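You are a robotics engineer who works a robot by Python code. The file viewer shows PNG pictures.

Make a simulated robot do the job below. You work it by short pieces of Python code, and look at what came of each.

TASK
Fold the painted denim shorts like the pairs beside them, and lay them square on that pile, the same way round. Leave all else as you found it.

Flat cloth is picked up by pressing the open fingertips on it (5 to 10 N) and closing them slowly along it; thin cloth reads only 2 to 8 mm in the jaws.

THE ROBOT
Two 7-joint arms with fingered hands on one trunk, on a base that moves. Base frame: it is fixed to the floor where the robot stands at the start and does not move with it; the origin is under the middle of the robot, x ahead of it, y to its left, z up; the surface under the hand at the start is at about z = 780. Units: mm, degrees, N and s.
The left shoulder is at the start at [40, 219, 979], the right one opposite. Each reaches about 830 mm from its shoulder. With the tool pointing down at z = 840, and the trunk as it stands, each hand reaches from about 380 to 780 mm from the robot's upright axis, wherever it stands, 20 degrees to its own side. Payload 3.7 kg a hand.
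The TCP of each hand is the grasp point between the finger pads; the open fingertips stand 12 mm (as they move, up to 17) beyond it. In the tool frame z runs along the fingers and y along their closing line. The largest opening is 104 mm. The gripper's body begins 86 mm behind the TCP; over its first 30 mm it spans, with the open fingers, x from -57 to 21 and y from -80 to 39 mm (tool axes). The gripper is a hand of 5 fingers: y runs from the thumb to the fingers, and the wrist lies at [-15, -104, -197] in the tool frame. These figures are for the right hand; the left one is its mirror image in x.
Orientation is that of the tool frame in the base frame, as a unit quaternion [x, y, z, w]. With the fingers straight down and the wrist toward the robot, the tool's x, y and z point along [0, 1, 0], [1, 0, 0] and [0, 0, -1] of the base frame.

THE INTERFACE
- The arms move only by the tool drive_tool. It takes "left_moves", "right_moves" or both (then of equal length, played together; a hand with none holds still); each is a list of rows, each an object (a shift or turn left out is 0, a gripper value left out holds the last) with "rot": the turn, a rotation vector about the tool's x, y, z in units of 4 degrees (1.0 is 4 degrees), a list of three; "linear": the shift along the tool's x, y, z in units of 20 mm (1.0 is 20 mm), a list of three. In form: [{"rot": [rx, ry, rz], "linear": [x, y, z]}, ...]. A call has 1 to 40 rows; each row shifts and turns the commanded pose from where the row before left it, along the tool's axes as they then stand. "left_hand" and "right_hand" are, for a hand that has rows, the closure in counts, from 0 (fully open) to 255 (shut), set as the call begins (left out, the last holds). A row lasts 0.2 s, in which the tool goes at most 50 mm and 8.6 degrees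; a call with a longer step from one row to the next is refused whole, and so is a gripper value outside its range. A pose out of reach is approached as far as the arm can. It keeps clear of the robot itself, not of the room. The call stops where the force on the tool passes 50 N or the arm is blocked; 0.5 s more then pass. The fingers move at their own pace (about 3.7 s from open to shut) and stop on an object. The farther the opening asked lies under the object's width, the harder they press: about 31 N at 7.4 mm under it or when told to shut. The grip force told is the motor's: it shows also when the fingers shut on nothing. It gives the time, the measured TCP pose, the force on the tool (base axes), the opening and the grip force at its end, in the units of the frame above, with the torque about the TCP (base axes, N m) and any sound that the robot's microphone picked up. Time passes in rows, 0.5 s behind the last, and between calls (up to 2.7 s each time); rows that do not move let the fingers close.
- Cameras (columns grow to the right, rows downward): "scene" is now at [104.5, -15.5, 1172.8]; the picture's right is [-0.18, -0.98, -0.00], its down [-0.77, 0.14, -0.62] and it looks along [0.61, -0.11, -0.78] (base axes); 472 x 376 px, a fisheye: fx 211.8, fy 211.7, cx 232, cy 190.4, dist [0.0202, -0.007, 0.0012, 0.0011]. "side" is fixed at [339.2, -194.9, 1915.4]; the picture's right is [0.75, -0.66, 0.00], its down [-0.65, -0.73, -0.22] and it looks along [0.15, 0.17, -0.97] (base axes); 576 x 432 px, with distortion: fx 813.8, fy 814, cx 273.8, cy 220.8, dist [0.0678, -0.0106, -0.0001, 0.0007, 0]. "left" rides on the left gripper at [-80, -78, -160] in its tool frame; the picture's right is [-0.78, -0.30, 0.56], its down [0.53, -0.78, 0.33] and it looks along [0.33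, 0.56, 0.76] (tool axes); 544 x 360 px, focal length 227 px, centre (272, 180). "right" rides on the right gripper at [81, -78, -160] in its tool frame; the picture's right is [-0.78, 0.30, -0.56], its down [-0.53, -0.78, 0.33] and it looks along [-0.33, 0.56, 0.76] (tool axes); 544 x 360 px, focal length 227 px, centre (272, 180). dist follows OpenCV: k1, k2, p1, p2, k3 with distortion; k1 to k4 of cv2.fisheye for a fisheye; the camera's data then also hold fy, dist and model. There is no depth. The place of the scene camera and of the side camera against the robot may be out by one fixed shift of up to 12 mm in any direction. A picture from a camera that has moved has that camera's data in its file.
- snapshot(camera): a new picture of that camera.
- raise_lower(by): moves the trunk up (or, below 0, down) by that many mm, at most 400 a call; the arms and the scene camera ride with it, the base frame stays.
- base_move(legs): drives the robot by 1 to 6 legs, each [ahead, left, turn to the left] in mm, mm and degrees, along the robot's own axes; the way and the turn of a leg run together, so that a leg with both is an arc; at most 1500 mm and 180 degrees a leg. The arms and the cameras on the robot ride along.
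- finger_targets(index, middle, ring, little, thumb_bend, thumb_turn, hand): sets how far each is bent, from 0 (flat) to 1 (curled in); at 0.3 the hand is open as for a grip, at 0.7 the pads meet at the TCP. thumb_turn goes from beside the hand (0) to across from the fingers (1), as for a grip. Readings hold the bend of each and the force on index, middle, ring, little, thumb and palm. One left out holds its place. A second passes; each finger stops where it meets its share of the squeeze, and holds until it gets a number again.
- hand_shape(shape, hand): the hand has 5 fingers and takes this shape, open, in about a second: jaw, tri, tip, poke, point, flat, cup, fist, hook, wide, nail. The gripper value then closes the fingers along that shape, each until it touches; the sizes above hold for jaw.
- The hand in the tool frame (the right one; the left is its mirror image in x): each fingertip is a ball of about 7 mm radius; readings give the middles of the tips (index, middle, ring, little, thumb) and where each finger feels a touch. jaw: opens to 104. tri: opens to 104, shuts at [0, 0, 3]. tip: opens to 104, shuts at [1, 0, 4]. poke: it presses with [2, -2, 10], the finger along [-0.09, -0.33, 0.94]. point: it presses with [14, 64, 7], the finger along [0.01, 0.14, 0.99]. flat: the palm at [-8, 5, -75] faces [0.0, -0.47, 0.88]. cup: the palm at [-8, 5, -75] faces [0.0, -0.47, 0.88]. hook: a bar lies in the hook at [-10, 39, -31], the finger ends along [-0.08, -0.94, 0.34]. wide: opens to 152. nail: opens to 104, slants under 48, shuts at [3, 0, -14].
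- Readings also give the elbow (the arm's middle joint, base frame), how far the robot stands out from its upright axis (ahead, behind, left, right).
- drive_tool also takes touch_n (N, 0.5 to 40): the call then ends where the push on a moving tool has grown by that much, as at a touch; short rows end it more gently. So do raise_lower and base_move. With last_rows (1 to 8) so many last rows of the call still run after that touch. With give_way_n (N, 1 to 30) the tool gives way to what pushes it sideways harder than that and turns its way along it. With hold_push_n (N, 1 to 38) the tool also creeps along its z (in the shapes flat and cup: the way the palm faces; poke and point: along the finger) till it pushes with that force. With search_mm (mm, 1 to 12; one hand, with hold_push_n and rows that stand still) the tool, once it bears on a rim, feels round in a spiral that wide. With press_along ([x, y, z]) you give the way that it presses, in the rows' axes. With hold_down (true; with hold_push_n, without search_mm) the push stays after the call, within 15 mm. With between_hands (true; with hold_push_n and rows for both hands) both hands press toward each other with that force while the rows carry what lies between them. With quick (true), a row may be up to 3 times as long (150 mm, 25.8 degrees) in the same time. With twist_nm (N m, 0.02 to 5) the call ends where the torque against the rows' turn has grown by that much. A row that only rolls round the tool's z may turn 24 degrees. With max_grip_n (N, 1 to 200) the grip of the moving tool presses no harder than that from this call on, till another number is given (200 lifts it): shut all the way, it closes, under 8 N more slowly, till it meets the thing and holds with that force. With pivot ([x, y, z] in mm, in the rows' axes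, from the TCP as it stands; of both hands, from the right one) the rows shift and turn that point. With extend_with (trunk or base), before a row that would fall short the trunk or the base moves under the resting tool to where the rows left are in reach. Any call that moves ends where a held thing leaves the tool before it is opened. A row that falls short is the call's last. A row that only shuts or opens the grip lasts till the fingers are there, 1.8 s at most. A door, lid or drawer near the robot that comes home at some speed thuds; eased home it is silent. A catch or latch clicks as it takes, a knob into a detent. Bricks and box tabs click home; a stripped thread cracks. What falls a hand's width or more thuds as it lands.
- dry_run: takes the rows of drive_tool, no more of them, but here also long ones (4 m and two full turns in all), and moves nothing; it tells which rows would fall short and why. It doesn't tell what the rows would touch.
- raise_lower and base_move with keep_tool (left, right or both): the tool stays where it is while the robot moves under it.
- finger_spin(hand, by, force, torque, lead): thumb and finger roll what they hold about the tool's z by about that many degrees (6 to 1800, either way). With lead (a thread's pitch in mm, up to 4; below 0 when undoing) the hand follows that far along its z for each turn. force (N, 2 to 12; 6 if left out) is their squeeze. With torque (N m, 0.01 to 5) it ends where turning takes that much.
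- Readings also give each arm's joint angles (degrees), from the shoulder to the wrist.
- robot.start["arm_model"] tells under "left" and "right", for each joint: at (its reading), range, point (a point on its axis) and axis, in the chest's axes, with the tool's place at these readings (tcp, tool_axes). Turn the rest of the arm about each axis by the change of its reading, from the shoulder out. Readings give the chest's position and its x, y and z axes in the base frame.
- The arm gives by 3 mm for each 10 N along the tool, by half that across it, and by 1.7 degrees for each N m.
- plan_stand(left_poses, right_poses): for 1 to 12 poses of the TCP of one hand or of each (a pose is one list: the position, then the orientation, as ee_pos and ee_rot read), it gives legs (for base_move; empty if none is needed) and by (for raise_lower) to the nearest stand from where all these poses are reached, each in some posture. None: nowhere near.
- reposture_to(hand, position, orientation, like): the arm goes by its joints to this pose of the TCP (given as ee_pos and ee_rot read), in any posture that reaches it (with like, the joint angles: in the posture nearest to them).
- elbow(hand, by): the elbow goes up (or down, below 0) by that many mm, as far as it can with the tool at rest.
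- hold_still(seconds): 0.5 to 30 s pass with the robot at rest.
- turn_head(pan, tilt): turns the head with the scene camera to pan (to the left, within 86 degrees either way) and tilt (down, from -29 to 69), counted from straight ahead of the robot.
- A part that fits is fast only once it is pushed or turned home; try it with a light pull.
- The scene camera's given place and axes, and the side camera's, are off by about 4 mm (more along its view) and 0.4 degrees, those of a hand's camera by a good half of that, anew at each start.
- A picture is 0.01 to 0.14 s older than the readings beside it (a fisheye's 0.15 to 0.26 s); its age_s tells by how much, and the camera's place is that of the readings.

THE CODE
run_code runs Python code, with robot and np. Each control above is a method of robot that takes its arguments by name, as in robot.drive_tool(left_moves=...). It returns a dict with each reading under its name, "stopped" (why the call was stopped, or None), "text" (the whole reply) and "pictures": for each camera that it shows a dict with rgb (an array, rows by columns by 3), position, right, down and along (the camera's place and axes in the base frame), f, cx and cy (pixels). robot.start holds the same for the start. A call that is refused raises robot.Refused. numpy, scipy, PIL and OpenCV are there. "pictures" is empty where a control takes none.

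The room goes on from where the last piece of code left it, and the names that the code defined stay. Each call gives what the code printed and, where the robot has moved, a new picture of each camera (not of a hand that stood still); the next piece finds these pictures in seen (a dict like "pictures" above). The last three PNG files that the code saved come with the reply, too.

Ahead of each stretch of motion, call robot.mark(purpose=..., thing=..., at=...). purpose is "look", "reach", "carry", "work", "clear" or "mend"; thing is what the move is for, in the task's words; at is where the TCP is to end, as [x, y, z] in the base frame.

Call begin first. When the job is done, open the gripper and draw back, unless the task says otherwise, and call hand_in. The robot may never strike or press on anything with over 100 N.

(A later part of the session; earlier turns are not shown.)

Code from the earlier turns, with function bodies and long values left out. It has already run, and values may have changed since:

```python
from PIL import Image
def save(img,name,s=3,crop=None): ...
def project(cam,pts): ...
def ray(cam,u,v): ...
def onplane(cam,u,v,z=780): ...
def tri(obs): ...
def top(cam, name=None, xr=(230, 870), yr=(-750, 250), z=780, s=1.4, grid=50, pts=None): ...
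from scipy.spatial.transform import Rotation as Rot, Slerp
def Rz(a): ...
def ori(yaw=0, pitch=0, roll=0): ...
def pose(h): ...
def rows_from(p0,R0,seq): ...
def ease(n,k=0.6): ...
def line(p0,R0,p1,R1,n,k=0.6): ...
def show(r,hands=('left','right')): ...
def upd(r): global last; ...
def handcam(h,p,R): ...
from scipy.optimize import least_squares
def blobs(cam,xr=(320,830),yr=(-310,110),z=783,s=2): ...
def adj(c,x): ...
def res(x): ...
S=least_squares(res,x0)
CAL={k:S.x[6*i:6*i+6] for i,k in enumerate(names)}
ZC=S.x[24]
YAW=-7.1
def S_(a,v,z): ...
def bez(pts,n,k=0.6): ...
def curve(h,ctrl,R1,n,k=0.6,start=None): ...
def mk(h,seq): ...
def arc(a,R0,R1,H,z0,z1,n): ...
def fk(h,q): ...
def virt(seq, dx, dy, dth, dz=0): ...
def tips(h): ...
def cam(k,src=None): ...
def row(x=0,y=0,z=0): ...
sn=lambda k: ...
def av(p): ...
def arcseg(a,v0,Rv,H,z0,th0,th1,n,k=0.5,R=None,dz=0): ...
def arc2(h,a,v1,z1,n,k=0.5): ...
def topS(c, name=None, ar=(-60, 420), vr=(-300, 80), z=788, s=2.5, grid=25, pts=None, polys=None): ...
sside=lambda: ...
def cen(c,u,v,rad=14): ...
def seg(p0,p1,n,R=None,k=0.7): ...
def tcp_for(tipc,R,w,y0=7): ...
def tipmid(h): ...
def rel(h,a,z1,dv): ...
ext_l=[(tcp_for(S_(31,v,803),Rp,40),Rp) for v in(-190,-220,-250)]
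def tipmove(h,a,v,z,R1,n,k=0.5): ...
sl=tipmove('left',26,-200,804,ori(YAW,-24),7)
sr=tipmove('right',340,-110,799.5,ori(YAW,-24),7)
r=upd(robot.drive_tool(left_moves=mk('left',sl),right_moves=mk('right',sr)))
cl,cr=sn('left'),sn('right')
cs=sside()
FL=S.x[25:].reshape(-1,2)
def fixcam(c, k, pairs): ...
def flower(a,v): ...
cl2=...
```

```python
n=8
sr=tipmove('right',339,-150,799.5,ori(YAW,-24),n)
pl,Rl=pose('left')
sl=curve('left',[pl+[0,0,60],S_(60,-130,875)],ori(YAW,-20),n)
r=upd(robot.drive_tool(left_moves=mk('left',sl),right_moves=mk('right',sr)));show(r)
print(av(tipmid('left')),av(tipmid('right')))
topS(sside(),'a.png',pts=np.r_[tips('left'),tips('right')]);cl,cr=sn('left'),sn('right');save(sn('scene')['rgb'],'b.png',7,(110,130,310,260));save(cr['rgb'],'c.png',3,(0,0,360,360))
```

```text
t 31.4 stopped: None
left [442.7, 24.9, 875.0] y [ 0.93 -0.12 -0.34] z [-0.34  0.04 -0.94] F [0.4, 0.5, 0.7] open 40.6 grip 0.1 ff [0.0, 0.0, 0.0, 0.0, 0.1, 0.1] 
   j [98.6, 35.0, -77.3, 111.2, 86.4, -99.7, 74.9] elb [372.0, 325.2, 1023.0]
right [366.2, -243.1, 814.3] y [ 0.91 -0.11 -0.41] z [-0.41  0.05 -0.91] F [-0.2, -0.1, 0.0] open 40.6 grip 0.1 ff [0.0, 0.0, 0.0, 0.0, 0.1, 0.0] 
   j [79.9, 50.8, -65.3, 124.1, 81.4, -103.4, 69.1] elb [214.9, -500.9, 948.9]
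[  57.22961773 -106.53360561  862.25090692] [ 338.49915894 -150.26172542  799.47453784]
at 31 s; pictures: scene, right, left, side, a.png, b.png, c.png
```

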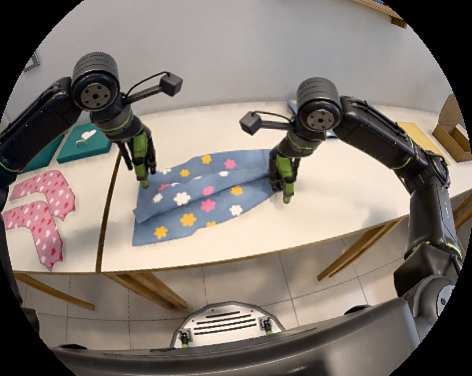

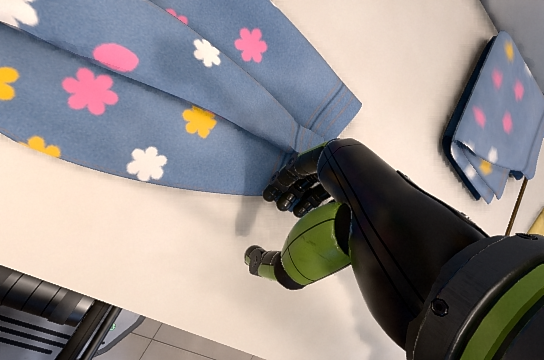

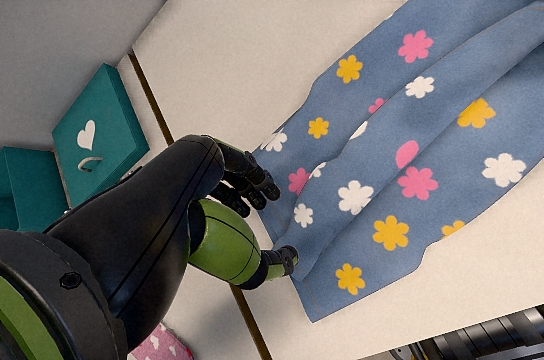

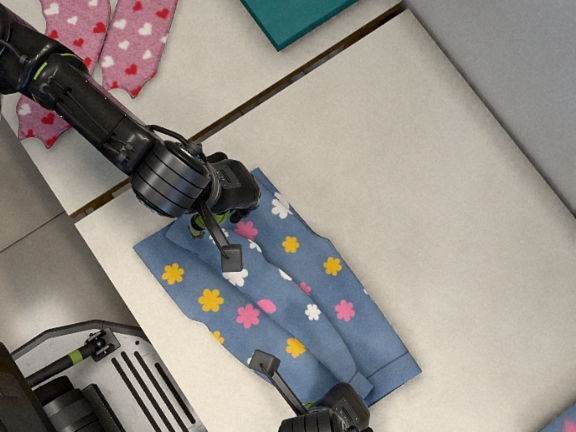

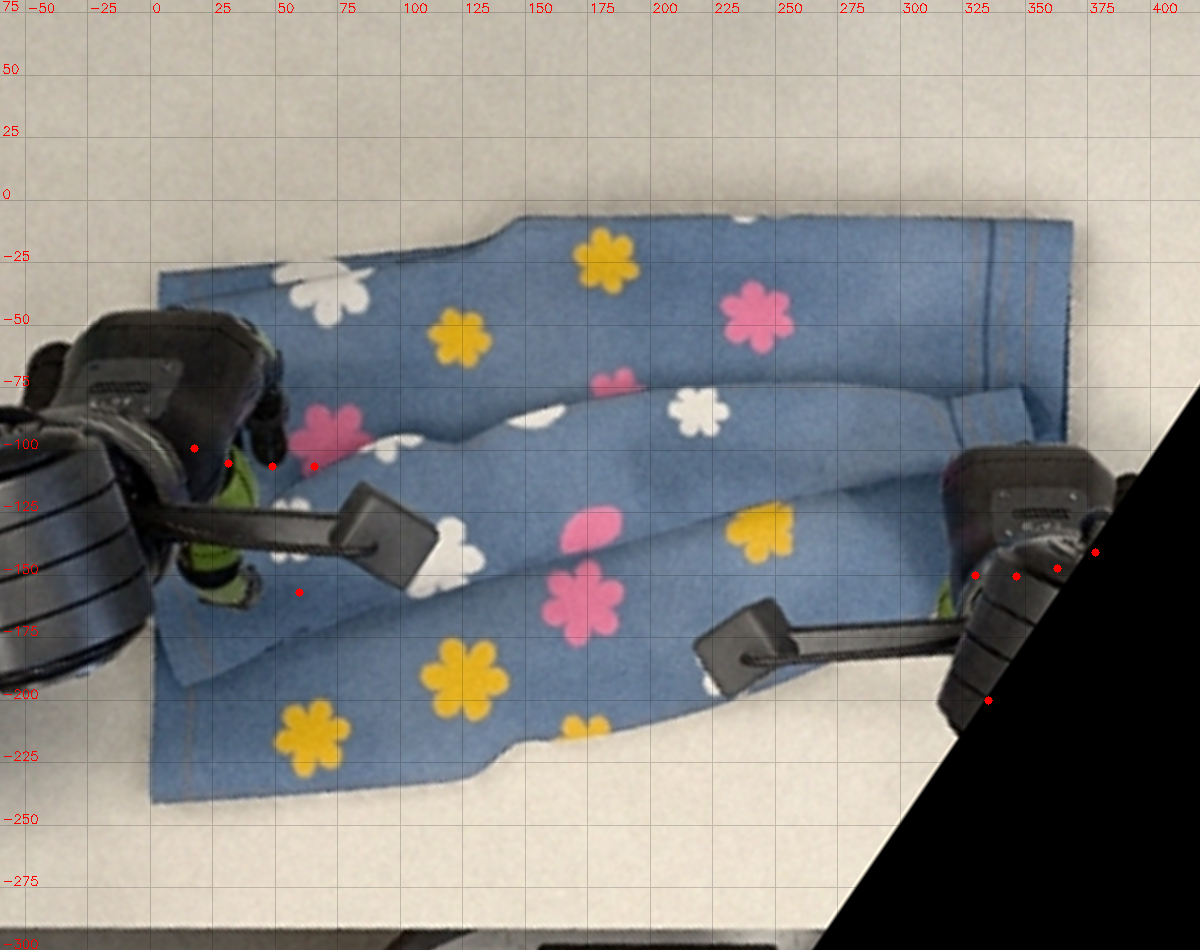

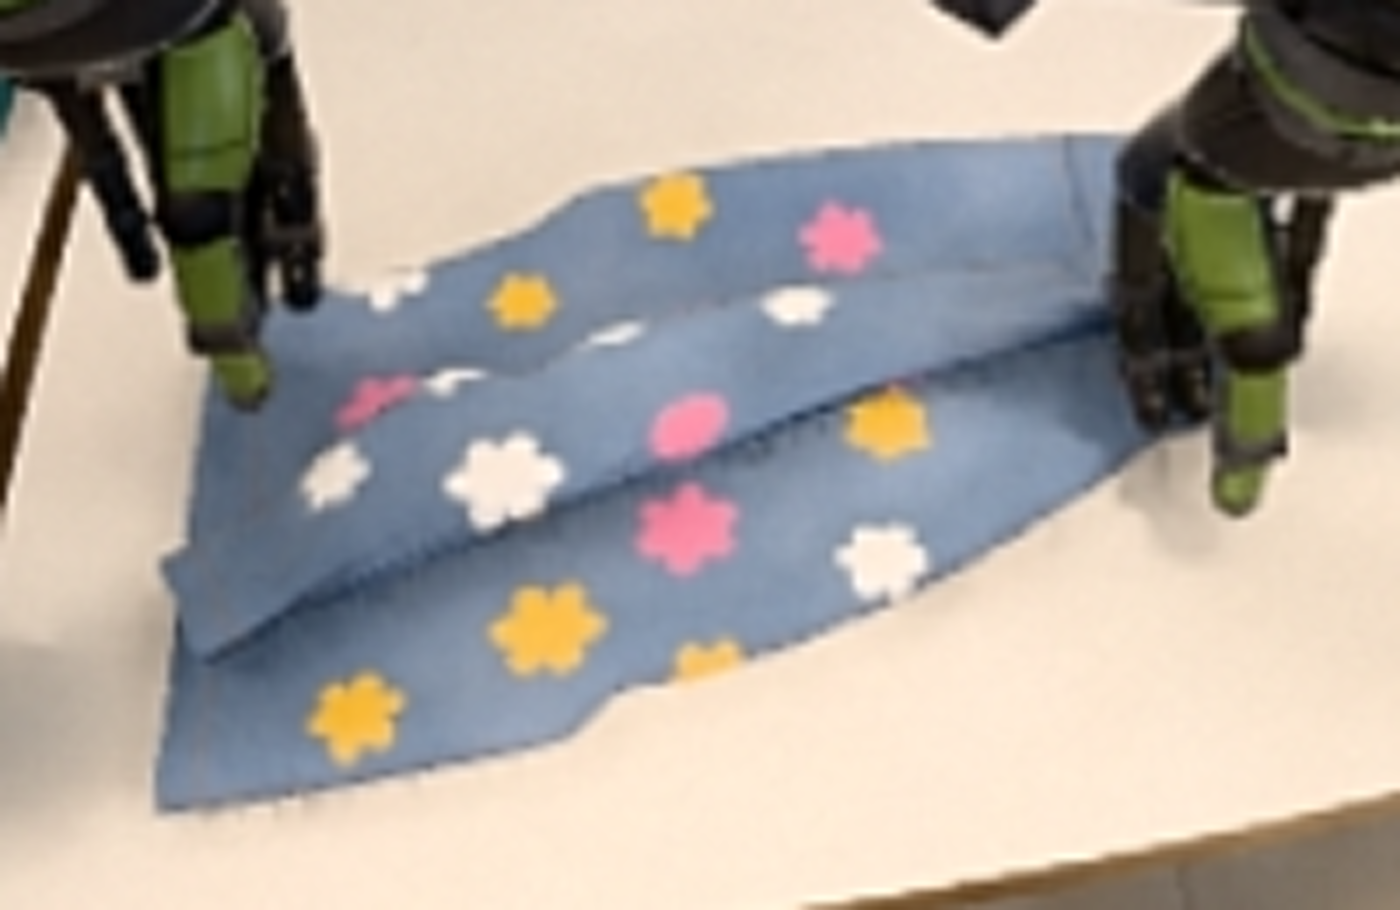

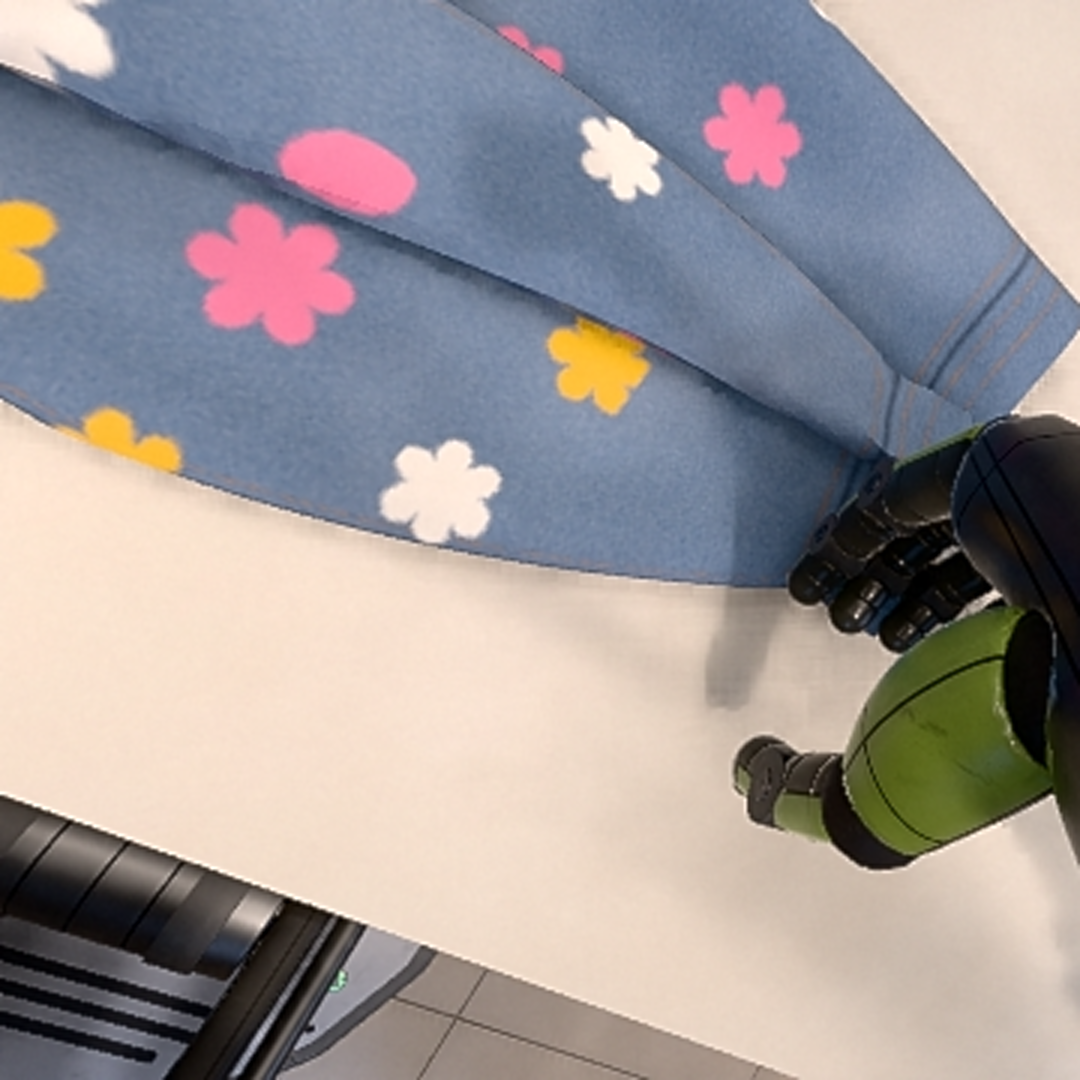

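```python
cs=sside()
cl2=fixcam(cl,'left',[(flower(65,-215),np.array(cen(cl,349,278))),(flower(126,-192),np.array(cen(cl,391,232))),(flower(173,-161),np.array(cen(cl,417,183)))])
def sp(a,v): return project(cs,S_(a,v,788))
for nm,o in [('white big',[(cl2,355,197),(cs,*sp(118,-143))]),('white small',[(cl2,303,215),(cs,*sp(58,-132))]),('yel',[(cl2,318,127),(cs,*sp(123,-55))]),('pink',[(cl2,299,180),(cs,*sp(72,-95))]),
   ('white hip',[(cr,207,53),(cl2,420,87),(cs,*sp(219,-85))]),('pink main',[(cr,251,45),(cl2,415,46),(cs,*sp(243,-47))]),('white bottom',[(cr,147,164),(cl2,504,169)]),('edge white',[(cl2,360,130),(cs,*sp(155,-88))]),('edge white2',[(cl2,318,170),(cs,*sp(96,-99))])]:
    p,e=tri([(c,*cen(c,u,v)) for c,u,v in o]);print(nm,av(p).round(1),np.round(e,1))
print('band corner',av(tri([(cr,299,124.5),(cs,*sp(321,-80))])[0]))
print('band seam main',av(tri([(cr,311,128),(cs,*sp(335,-70))])[0]))
ims=[topS(c,None,ar=(-20,380),vr=(-200,-40),z=807,s=3) for c in (cs,cl2,cr)]
Image.fromarray(np.vstack(ims)).save('a.png')
```

```text
left shift [ 1.1  1.8 -4.1] rms px 0.16
white big [ 111.2 -141.1  738.4] [0. 0.]
white small [  63.3 -133.4  813.3] [0.2 0.2]
yel [124.5 -55.5 792.5] [0. 0.]
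pink [ 77.1 -95.2 792.5] [1.1 1.1]
white hip [220.2 -85.8 804.3] [0.5 0.5 0.4]
pink main [242.5 -47.  794.1] [0.6 0.6 0.8]
white bottom [ 231.7 -183.1  790.5] [0.4 0.4]
edge white [157.  -88.6 804.4] [0.2 0.2]
edge white2 [ 77.1 -95.2 792.5] [1.1 1.1]
band corner [319.41981559 -80.47935456 801.64541886]
band seam main [334.27727267 -70.17875427 793.75038663]
at 31 s; pictures: a.png
```

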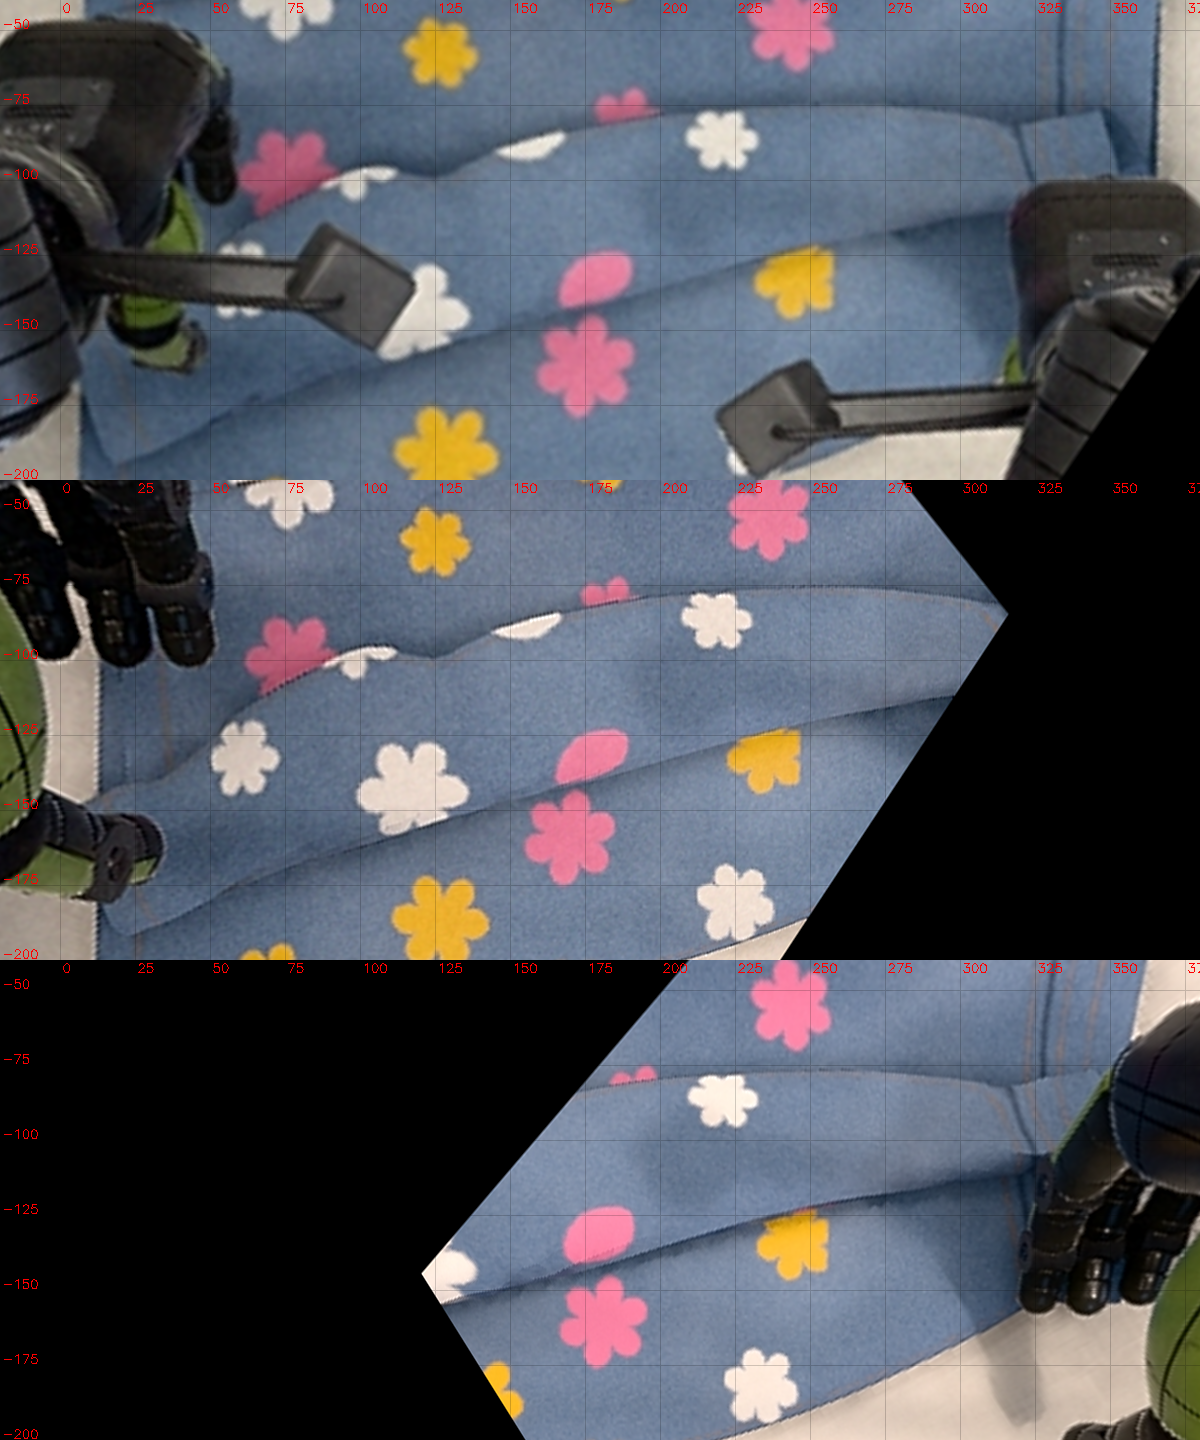

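```python
def tippath(h,ctrl,R1,n,k=0.6,start=None):
    p0,R0=pose(h);c0=tipmid(h);loc=R0.T@(c0-p0)
    if start is not None: c0,R0=start
    ps=bez([c0]+[S_(*c) for c in ctrl],n,k);s=Slerp([0,1],Rot.from_matrix([R0,R1]))
    out=[]
    for c,t in zip(ps,ease(n,k)):
        R=s(min(t,1)).as_matrix();out.append((c-R@loc,R))
    return out
Rs=ori(YAW,-26)
sl=tippath('left',[(66,-80,830),(68,-88,801)],Rs,9)+tippath('left',[(68,-140,800)],Rs,7,start=(S_(68,-88,801),Rs))
sr=tippath('right',[(335,-150,850),(288,-50,860),(286,-60,797.5)],Rs,9)+tippath('right',[(286,-105,796.5)],Rs,7,start=(S_(286,-60,797.5),Rs))
d=robot.dry_run(left_moves=mk('left',sl),right_moves=mk('right',sr))['text'];print(d)
if d.startswith('every'):
    robot.mark(purpose='mend',thing='doubled-back margin of the painted denim shorts',at=[float(x) for x in sl[-1][0].round()])
    r=upd(robot.drive_tool(left_moves=mk('left',sl),right_moves=mk('right',sr)));show(r)
    print(av(tipmid('left')),av(tipmid('right')))
    topS(sside(),'a.png',pts=np.r_[tips('left'),tips('right')]);cl,cr=sn('left'),sn('right');save(cl['rgb'],'b.png',3,(180,0,544,360));save(cr['rgb'],'c.png',3,(0,0,360,360))
```

```text
every row is in reach
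left fingertips at the last pose, as now bent (base frame): [[432.0, 10.0, 800.0], [434.0, 27.0, 800.0], [438.0, 43.0, 803.0], [446.0, 57.0, 813.0], [384.0, 21.0, 825.0]]
right fingertips at the last pose, as now bent (base frame): [[441.0, -193.0, 797.0], [439.0, -210.0, 797.0], [439.0, -227.0, 800.0], [444.0, -243.0, 810.0], [392.0, -193.0, 822.0]]
t 35.1 stopped: None
left [409.9, 18.8, 815.7] y [ 0.89 -0.11 -0.43] z [-0.43  0.05 -0.9 ] F [0.4, 0.2, 0.6] open 40.6 grip 0.1 ff [0.1, 0.0, 0.1, 0.0, 0.0, 0.1] 
   j [92.5, 34.8, -80.5, 115.9, 85.3, -97.2, 80.4] elb [376.0, 322.9, 992.1]
right [417.9, -197.1, 811.7] y [ 0.89 -0.11 -0.44] z [-0.43  0.05 -0.9 ] F [0.1, 0.2, 0.1] open 40.6 grip 0.1 ff [0.1, 0.0, 0.0, 0.1, 0.0, 0.0] 
   j [87.0, 39.5, -75.0, 110.8, 81.7, -99.4, 69.4] elb [265.1, -459.2, 968.9]
[  67.15477138 -139.71837753  800.67484503] [ 286.53286132 -105.09193636  796.21823472]
at 35 s; pictures: scene, right, left, side, a.png, b.png, c.png
```

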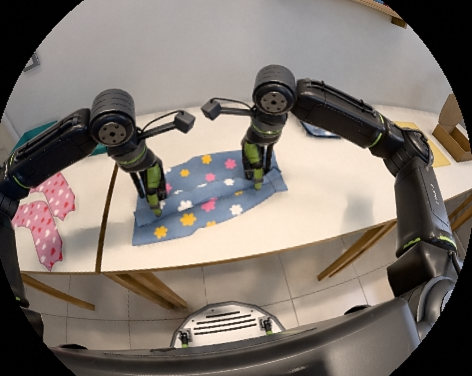

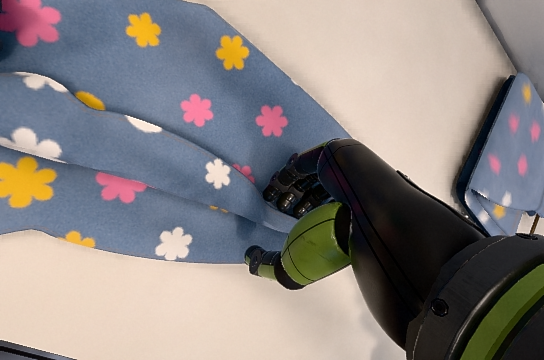

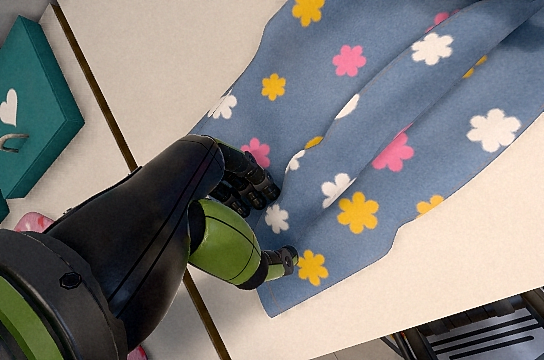

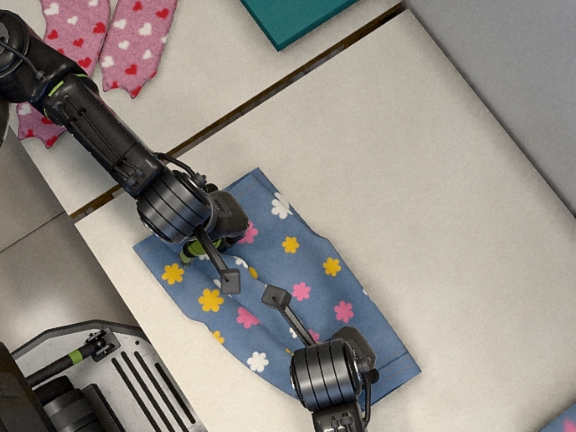

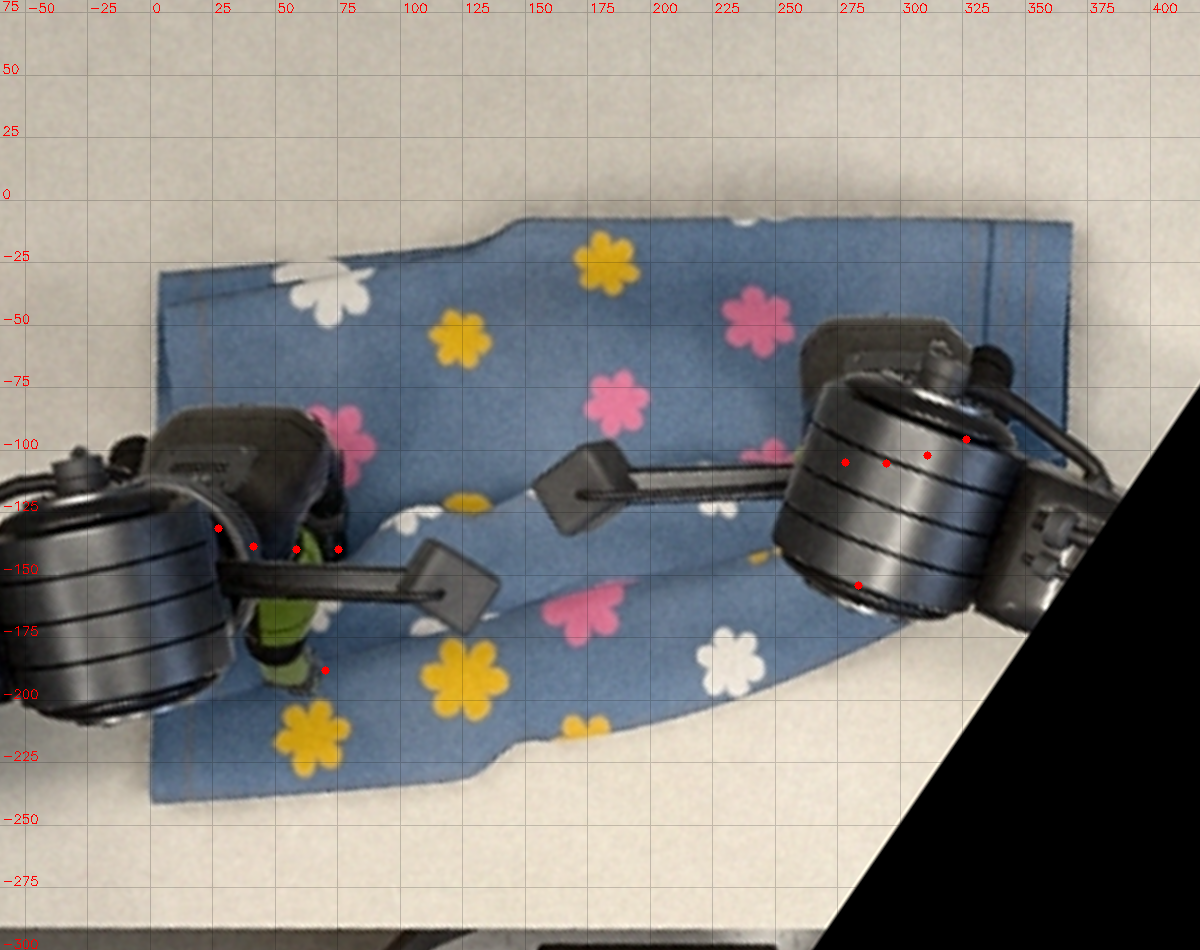

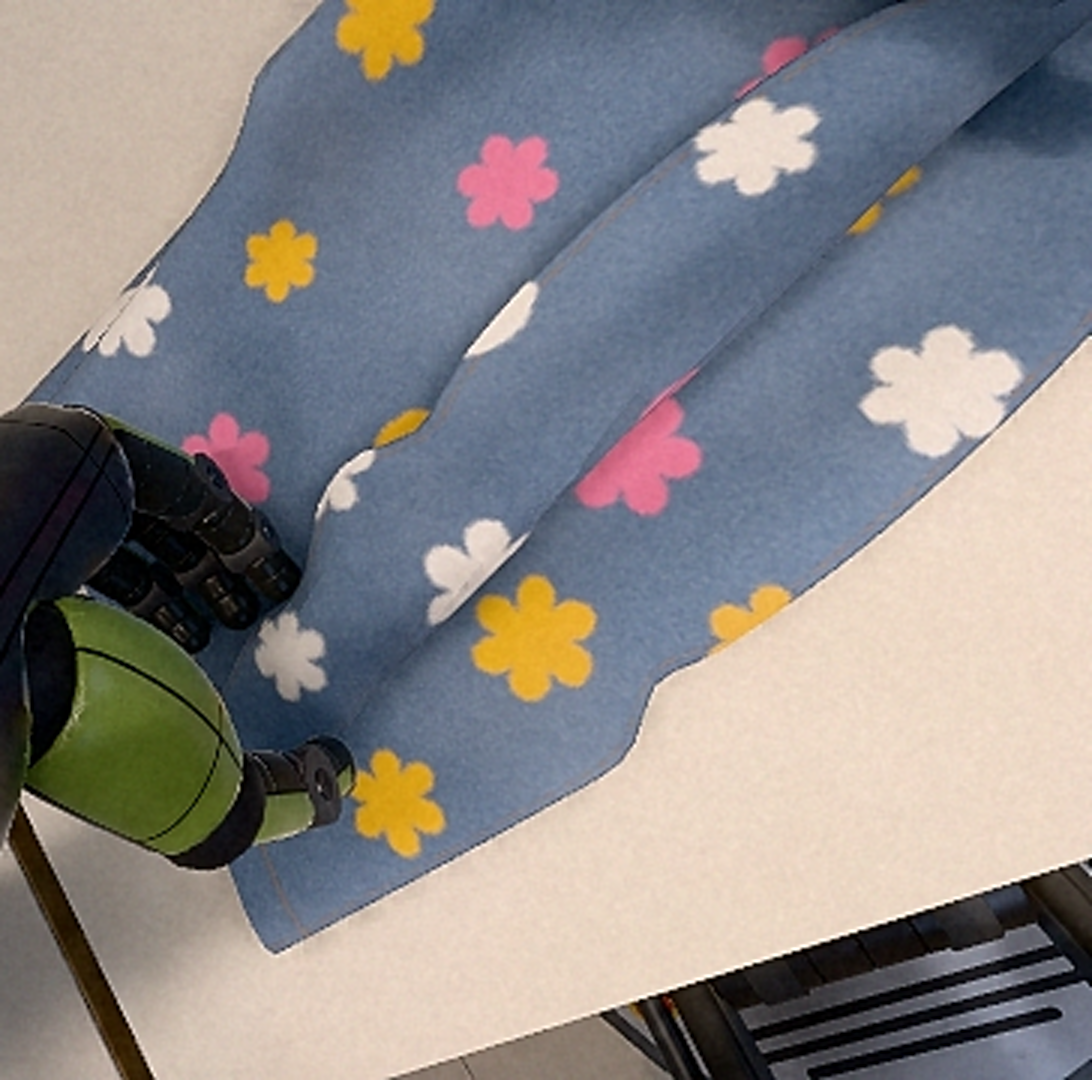

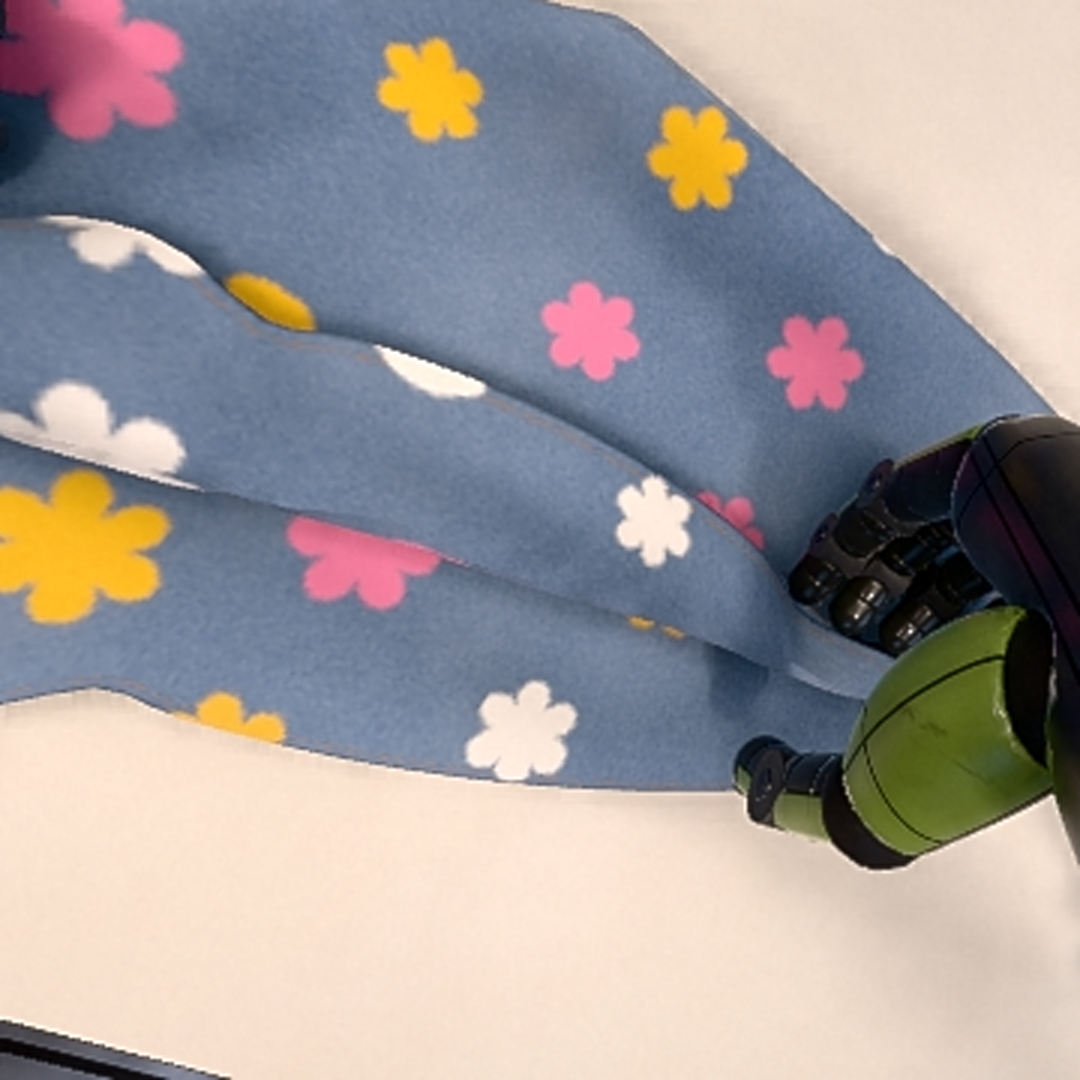

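```python
sl=tippath('left',[(66,-218,801.5)],ori(YAW,-28),9,k=0.4);sr=tippath('right',[(286,-172,797.5)],ori(YAW,-28),9,k=0.4)
d=robot.dry_run(left_moves=mk('left',sl),right_moves=mk('right',sr))['text'];print(d)
if d.startswith('every'):
    r=upd(robot.drive_tool(left_moves=mk('left',sl),right_moves=mk('right',sr)));show(r)
    print(av(tipmid('left')),av(tipmid('right')))
    topS(sside(),'a.png',pts=np.r_[tips('left'),tips('right')]);cl,cr=sn('left'),sn('right');save(cl['rgb'],'b.png',3,(180,0,544,360));save(cr['rgb'],'c.png',3,(0,0,360,360))
```

```text
every row is in reach
left fingertips at the last pose, as now bent (base frame): [[354.0, 20.0, 801.0], [356.0, 37.0, 801.0], [360.0, 54.0, 804.0], [369.0, 68.0, 814.0], [307.0, 32.0, 827.0]]
right fingertips at the last pose, as now bent (base frame): [[375.0, -184.0, 798.0], [373.0, -201.0, 798.0], [373.0, -219.0, 801.0], [378.0, -234.0, 811.0], [326.0, -185.0, 825.0]]
t 37.4 stopped: None
left [332.4, 29.5, 817.3] y [ 0.88 -0.11 -0.47] z [-0.47  0.06 -0.88] F [0.6, 0.4, 0.8] open 40.6 grip 0.0 ff [0.1, 0.0, 0.0, 0.0, 0.0, 0.0] 
   j [92.7, 36.4, -79.0, 130.0, 90.6, -98.9, 93.1] elb [372.1, 331.9, 995.9]
right [352.5, -187.9, 814.5] y [ 0.88 -0.11 -0.47] z [-0.46  0.06 -0.88] F [0.1, 0.1, 0.0] open 40.6 grip 0.0 ff [0.0, 0.1, 0.0, 0.1, 0.1, 0.0] 
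   j [87.6, 43.1, -74.9, 123.6, 87.0, -100.2, 79.4] elb [251.1, -472.9, 974.8]
[  66.16339647 -218.57351892  801.3692462 ] [ 285.40424373 -171.70080159  798.20362806]
at 37 s; pictures: scene, right, left, side, a.png, b.png, c.png
```

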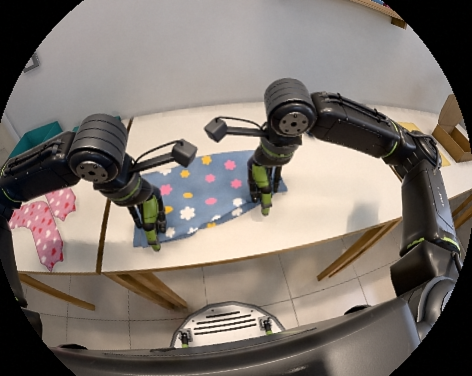

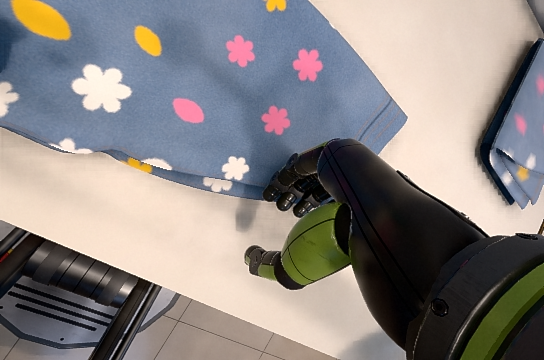

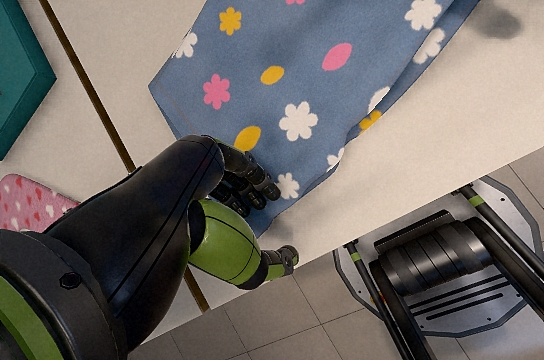

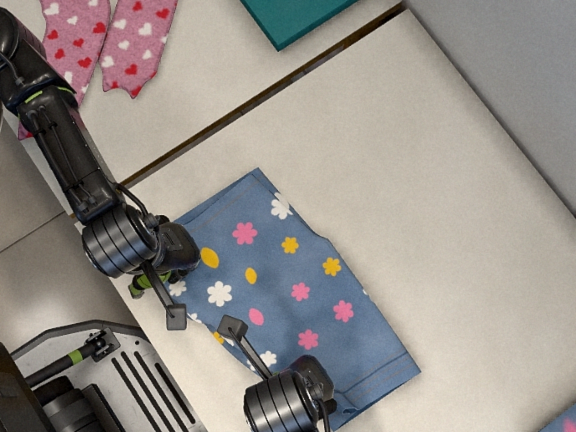

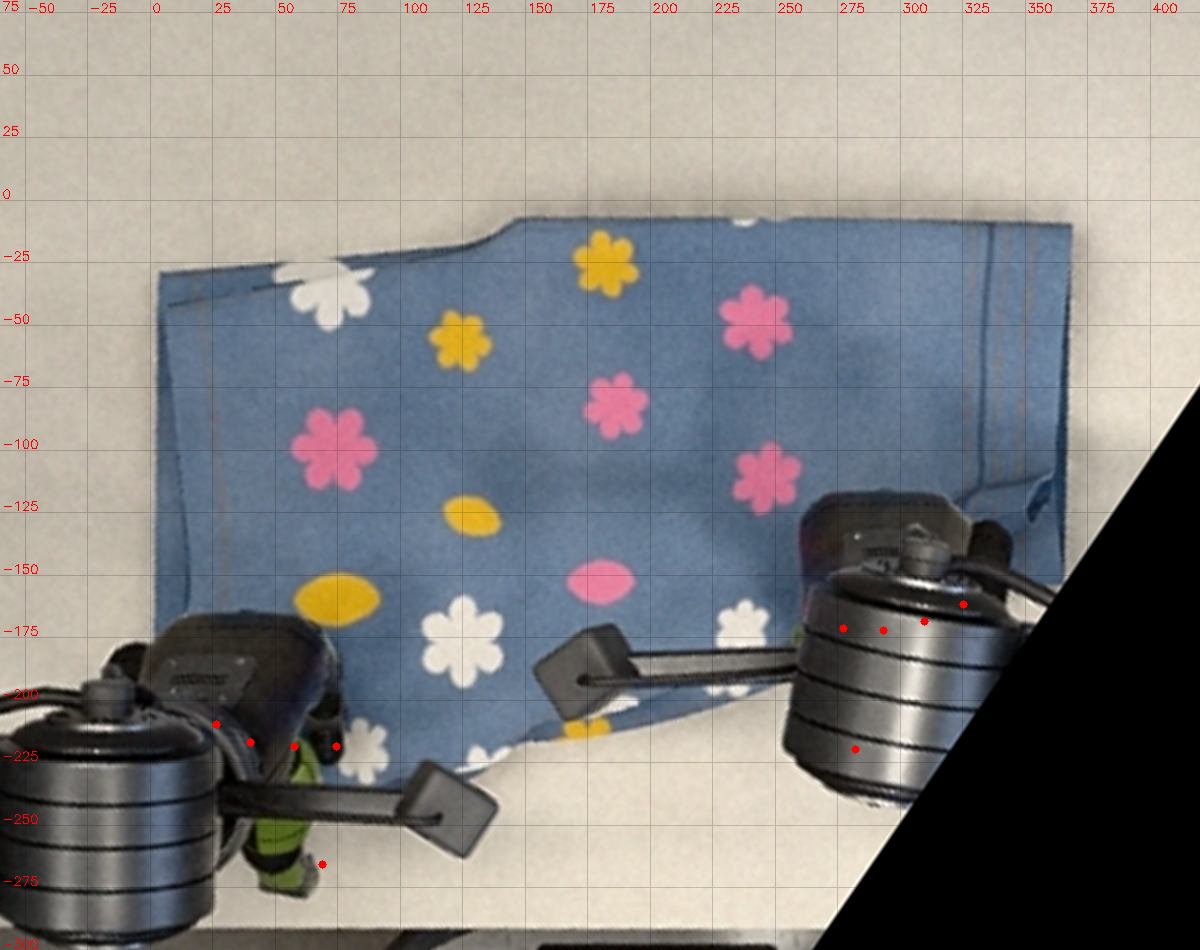

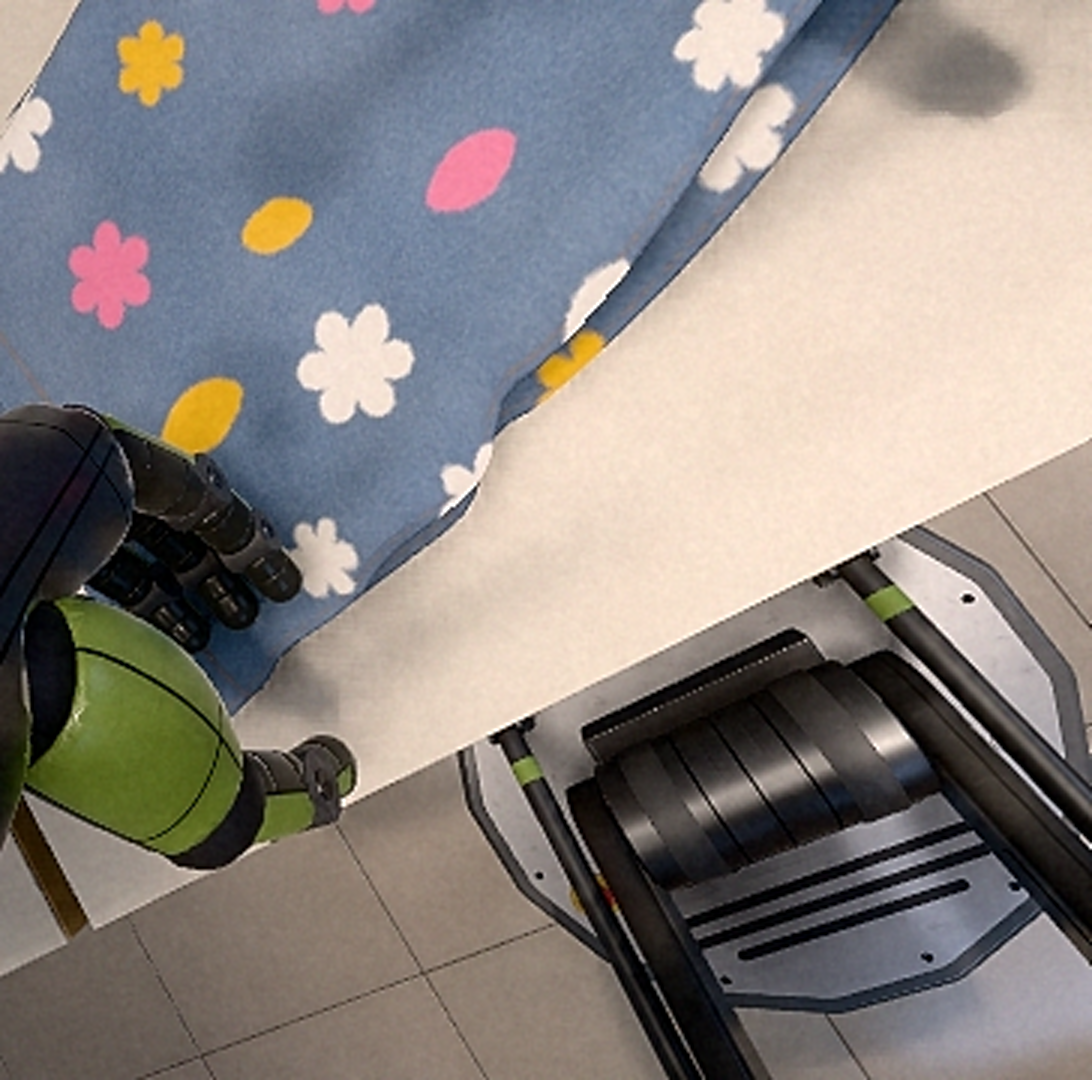

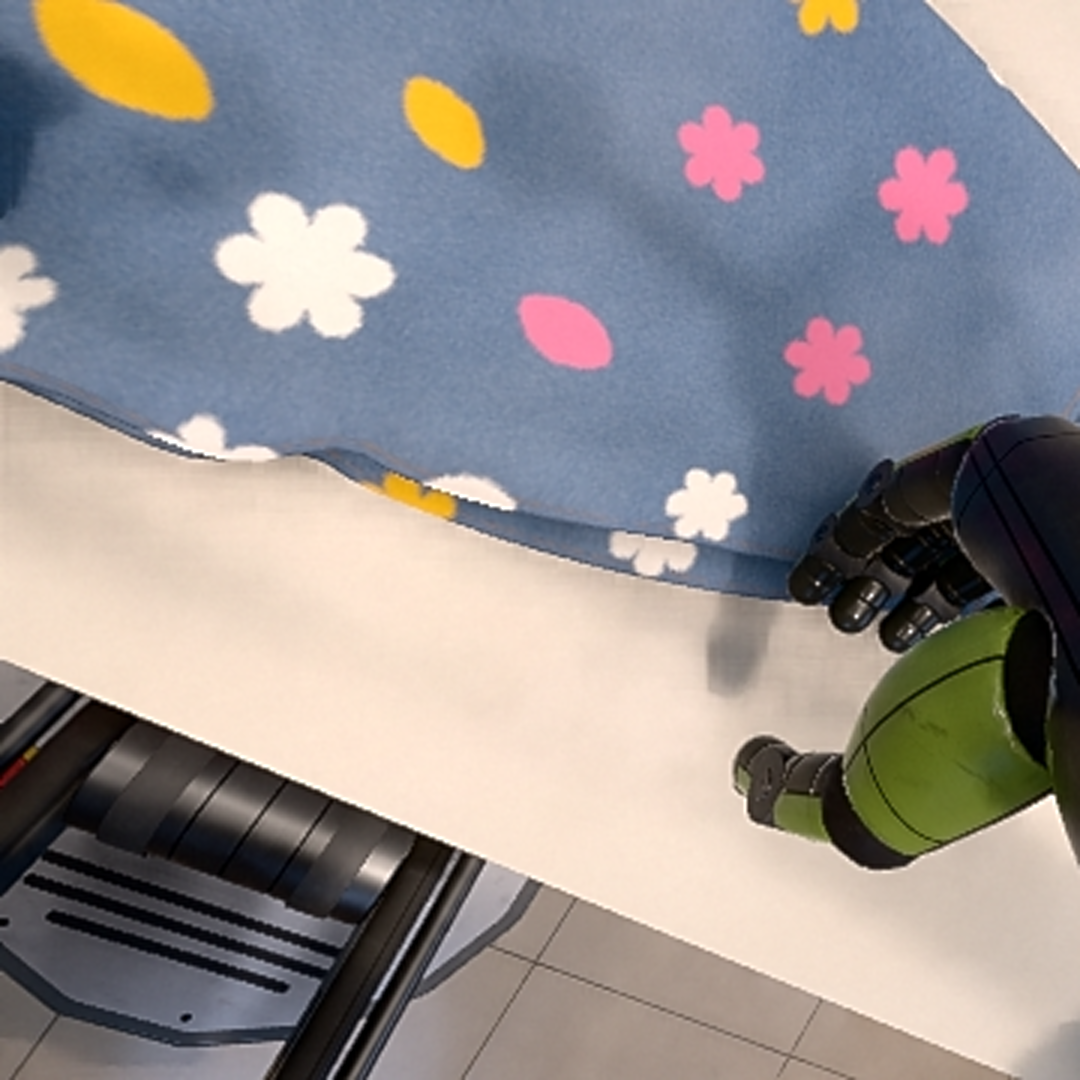

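```python
def avg(k,n=6):
    cs_=[sn(k) for _ in range(n)];c=dict(cs_[0]);c['rgb']=np.mean([q['rgb'] for q in cs_],0).round().astype(np.uint8);return c
c=avg('side');save(c['rgb'],'a.png',8,(290,335,430,432))
c=avg('scene');save(c['rgb'],'b.png',12,(230,140,310,220))
```

```text
at 37 s; pictures: a.png, b.png
```

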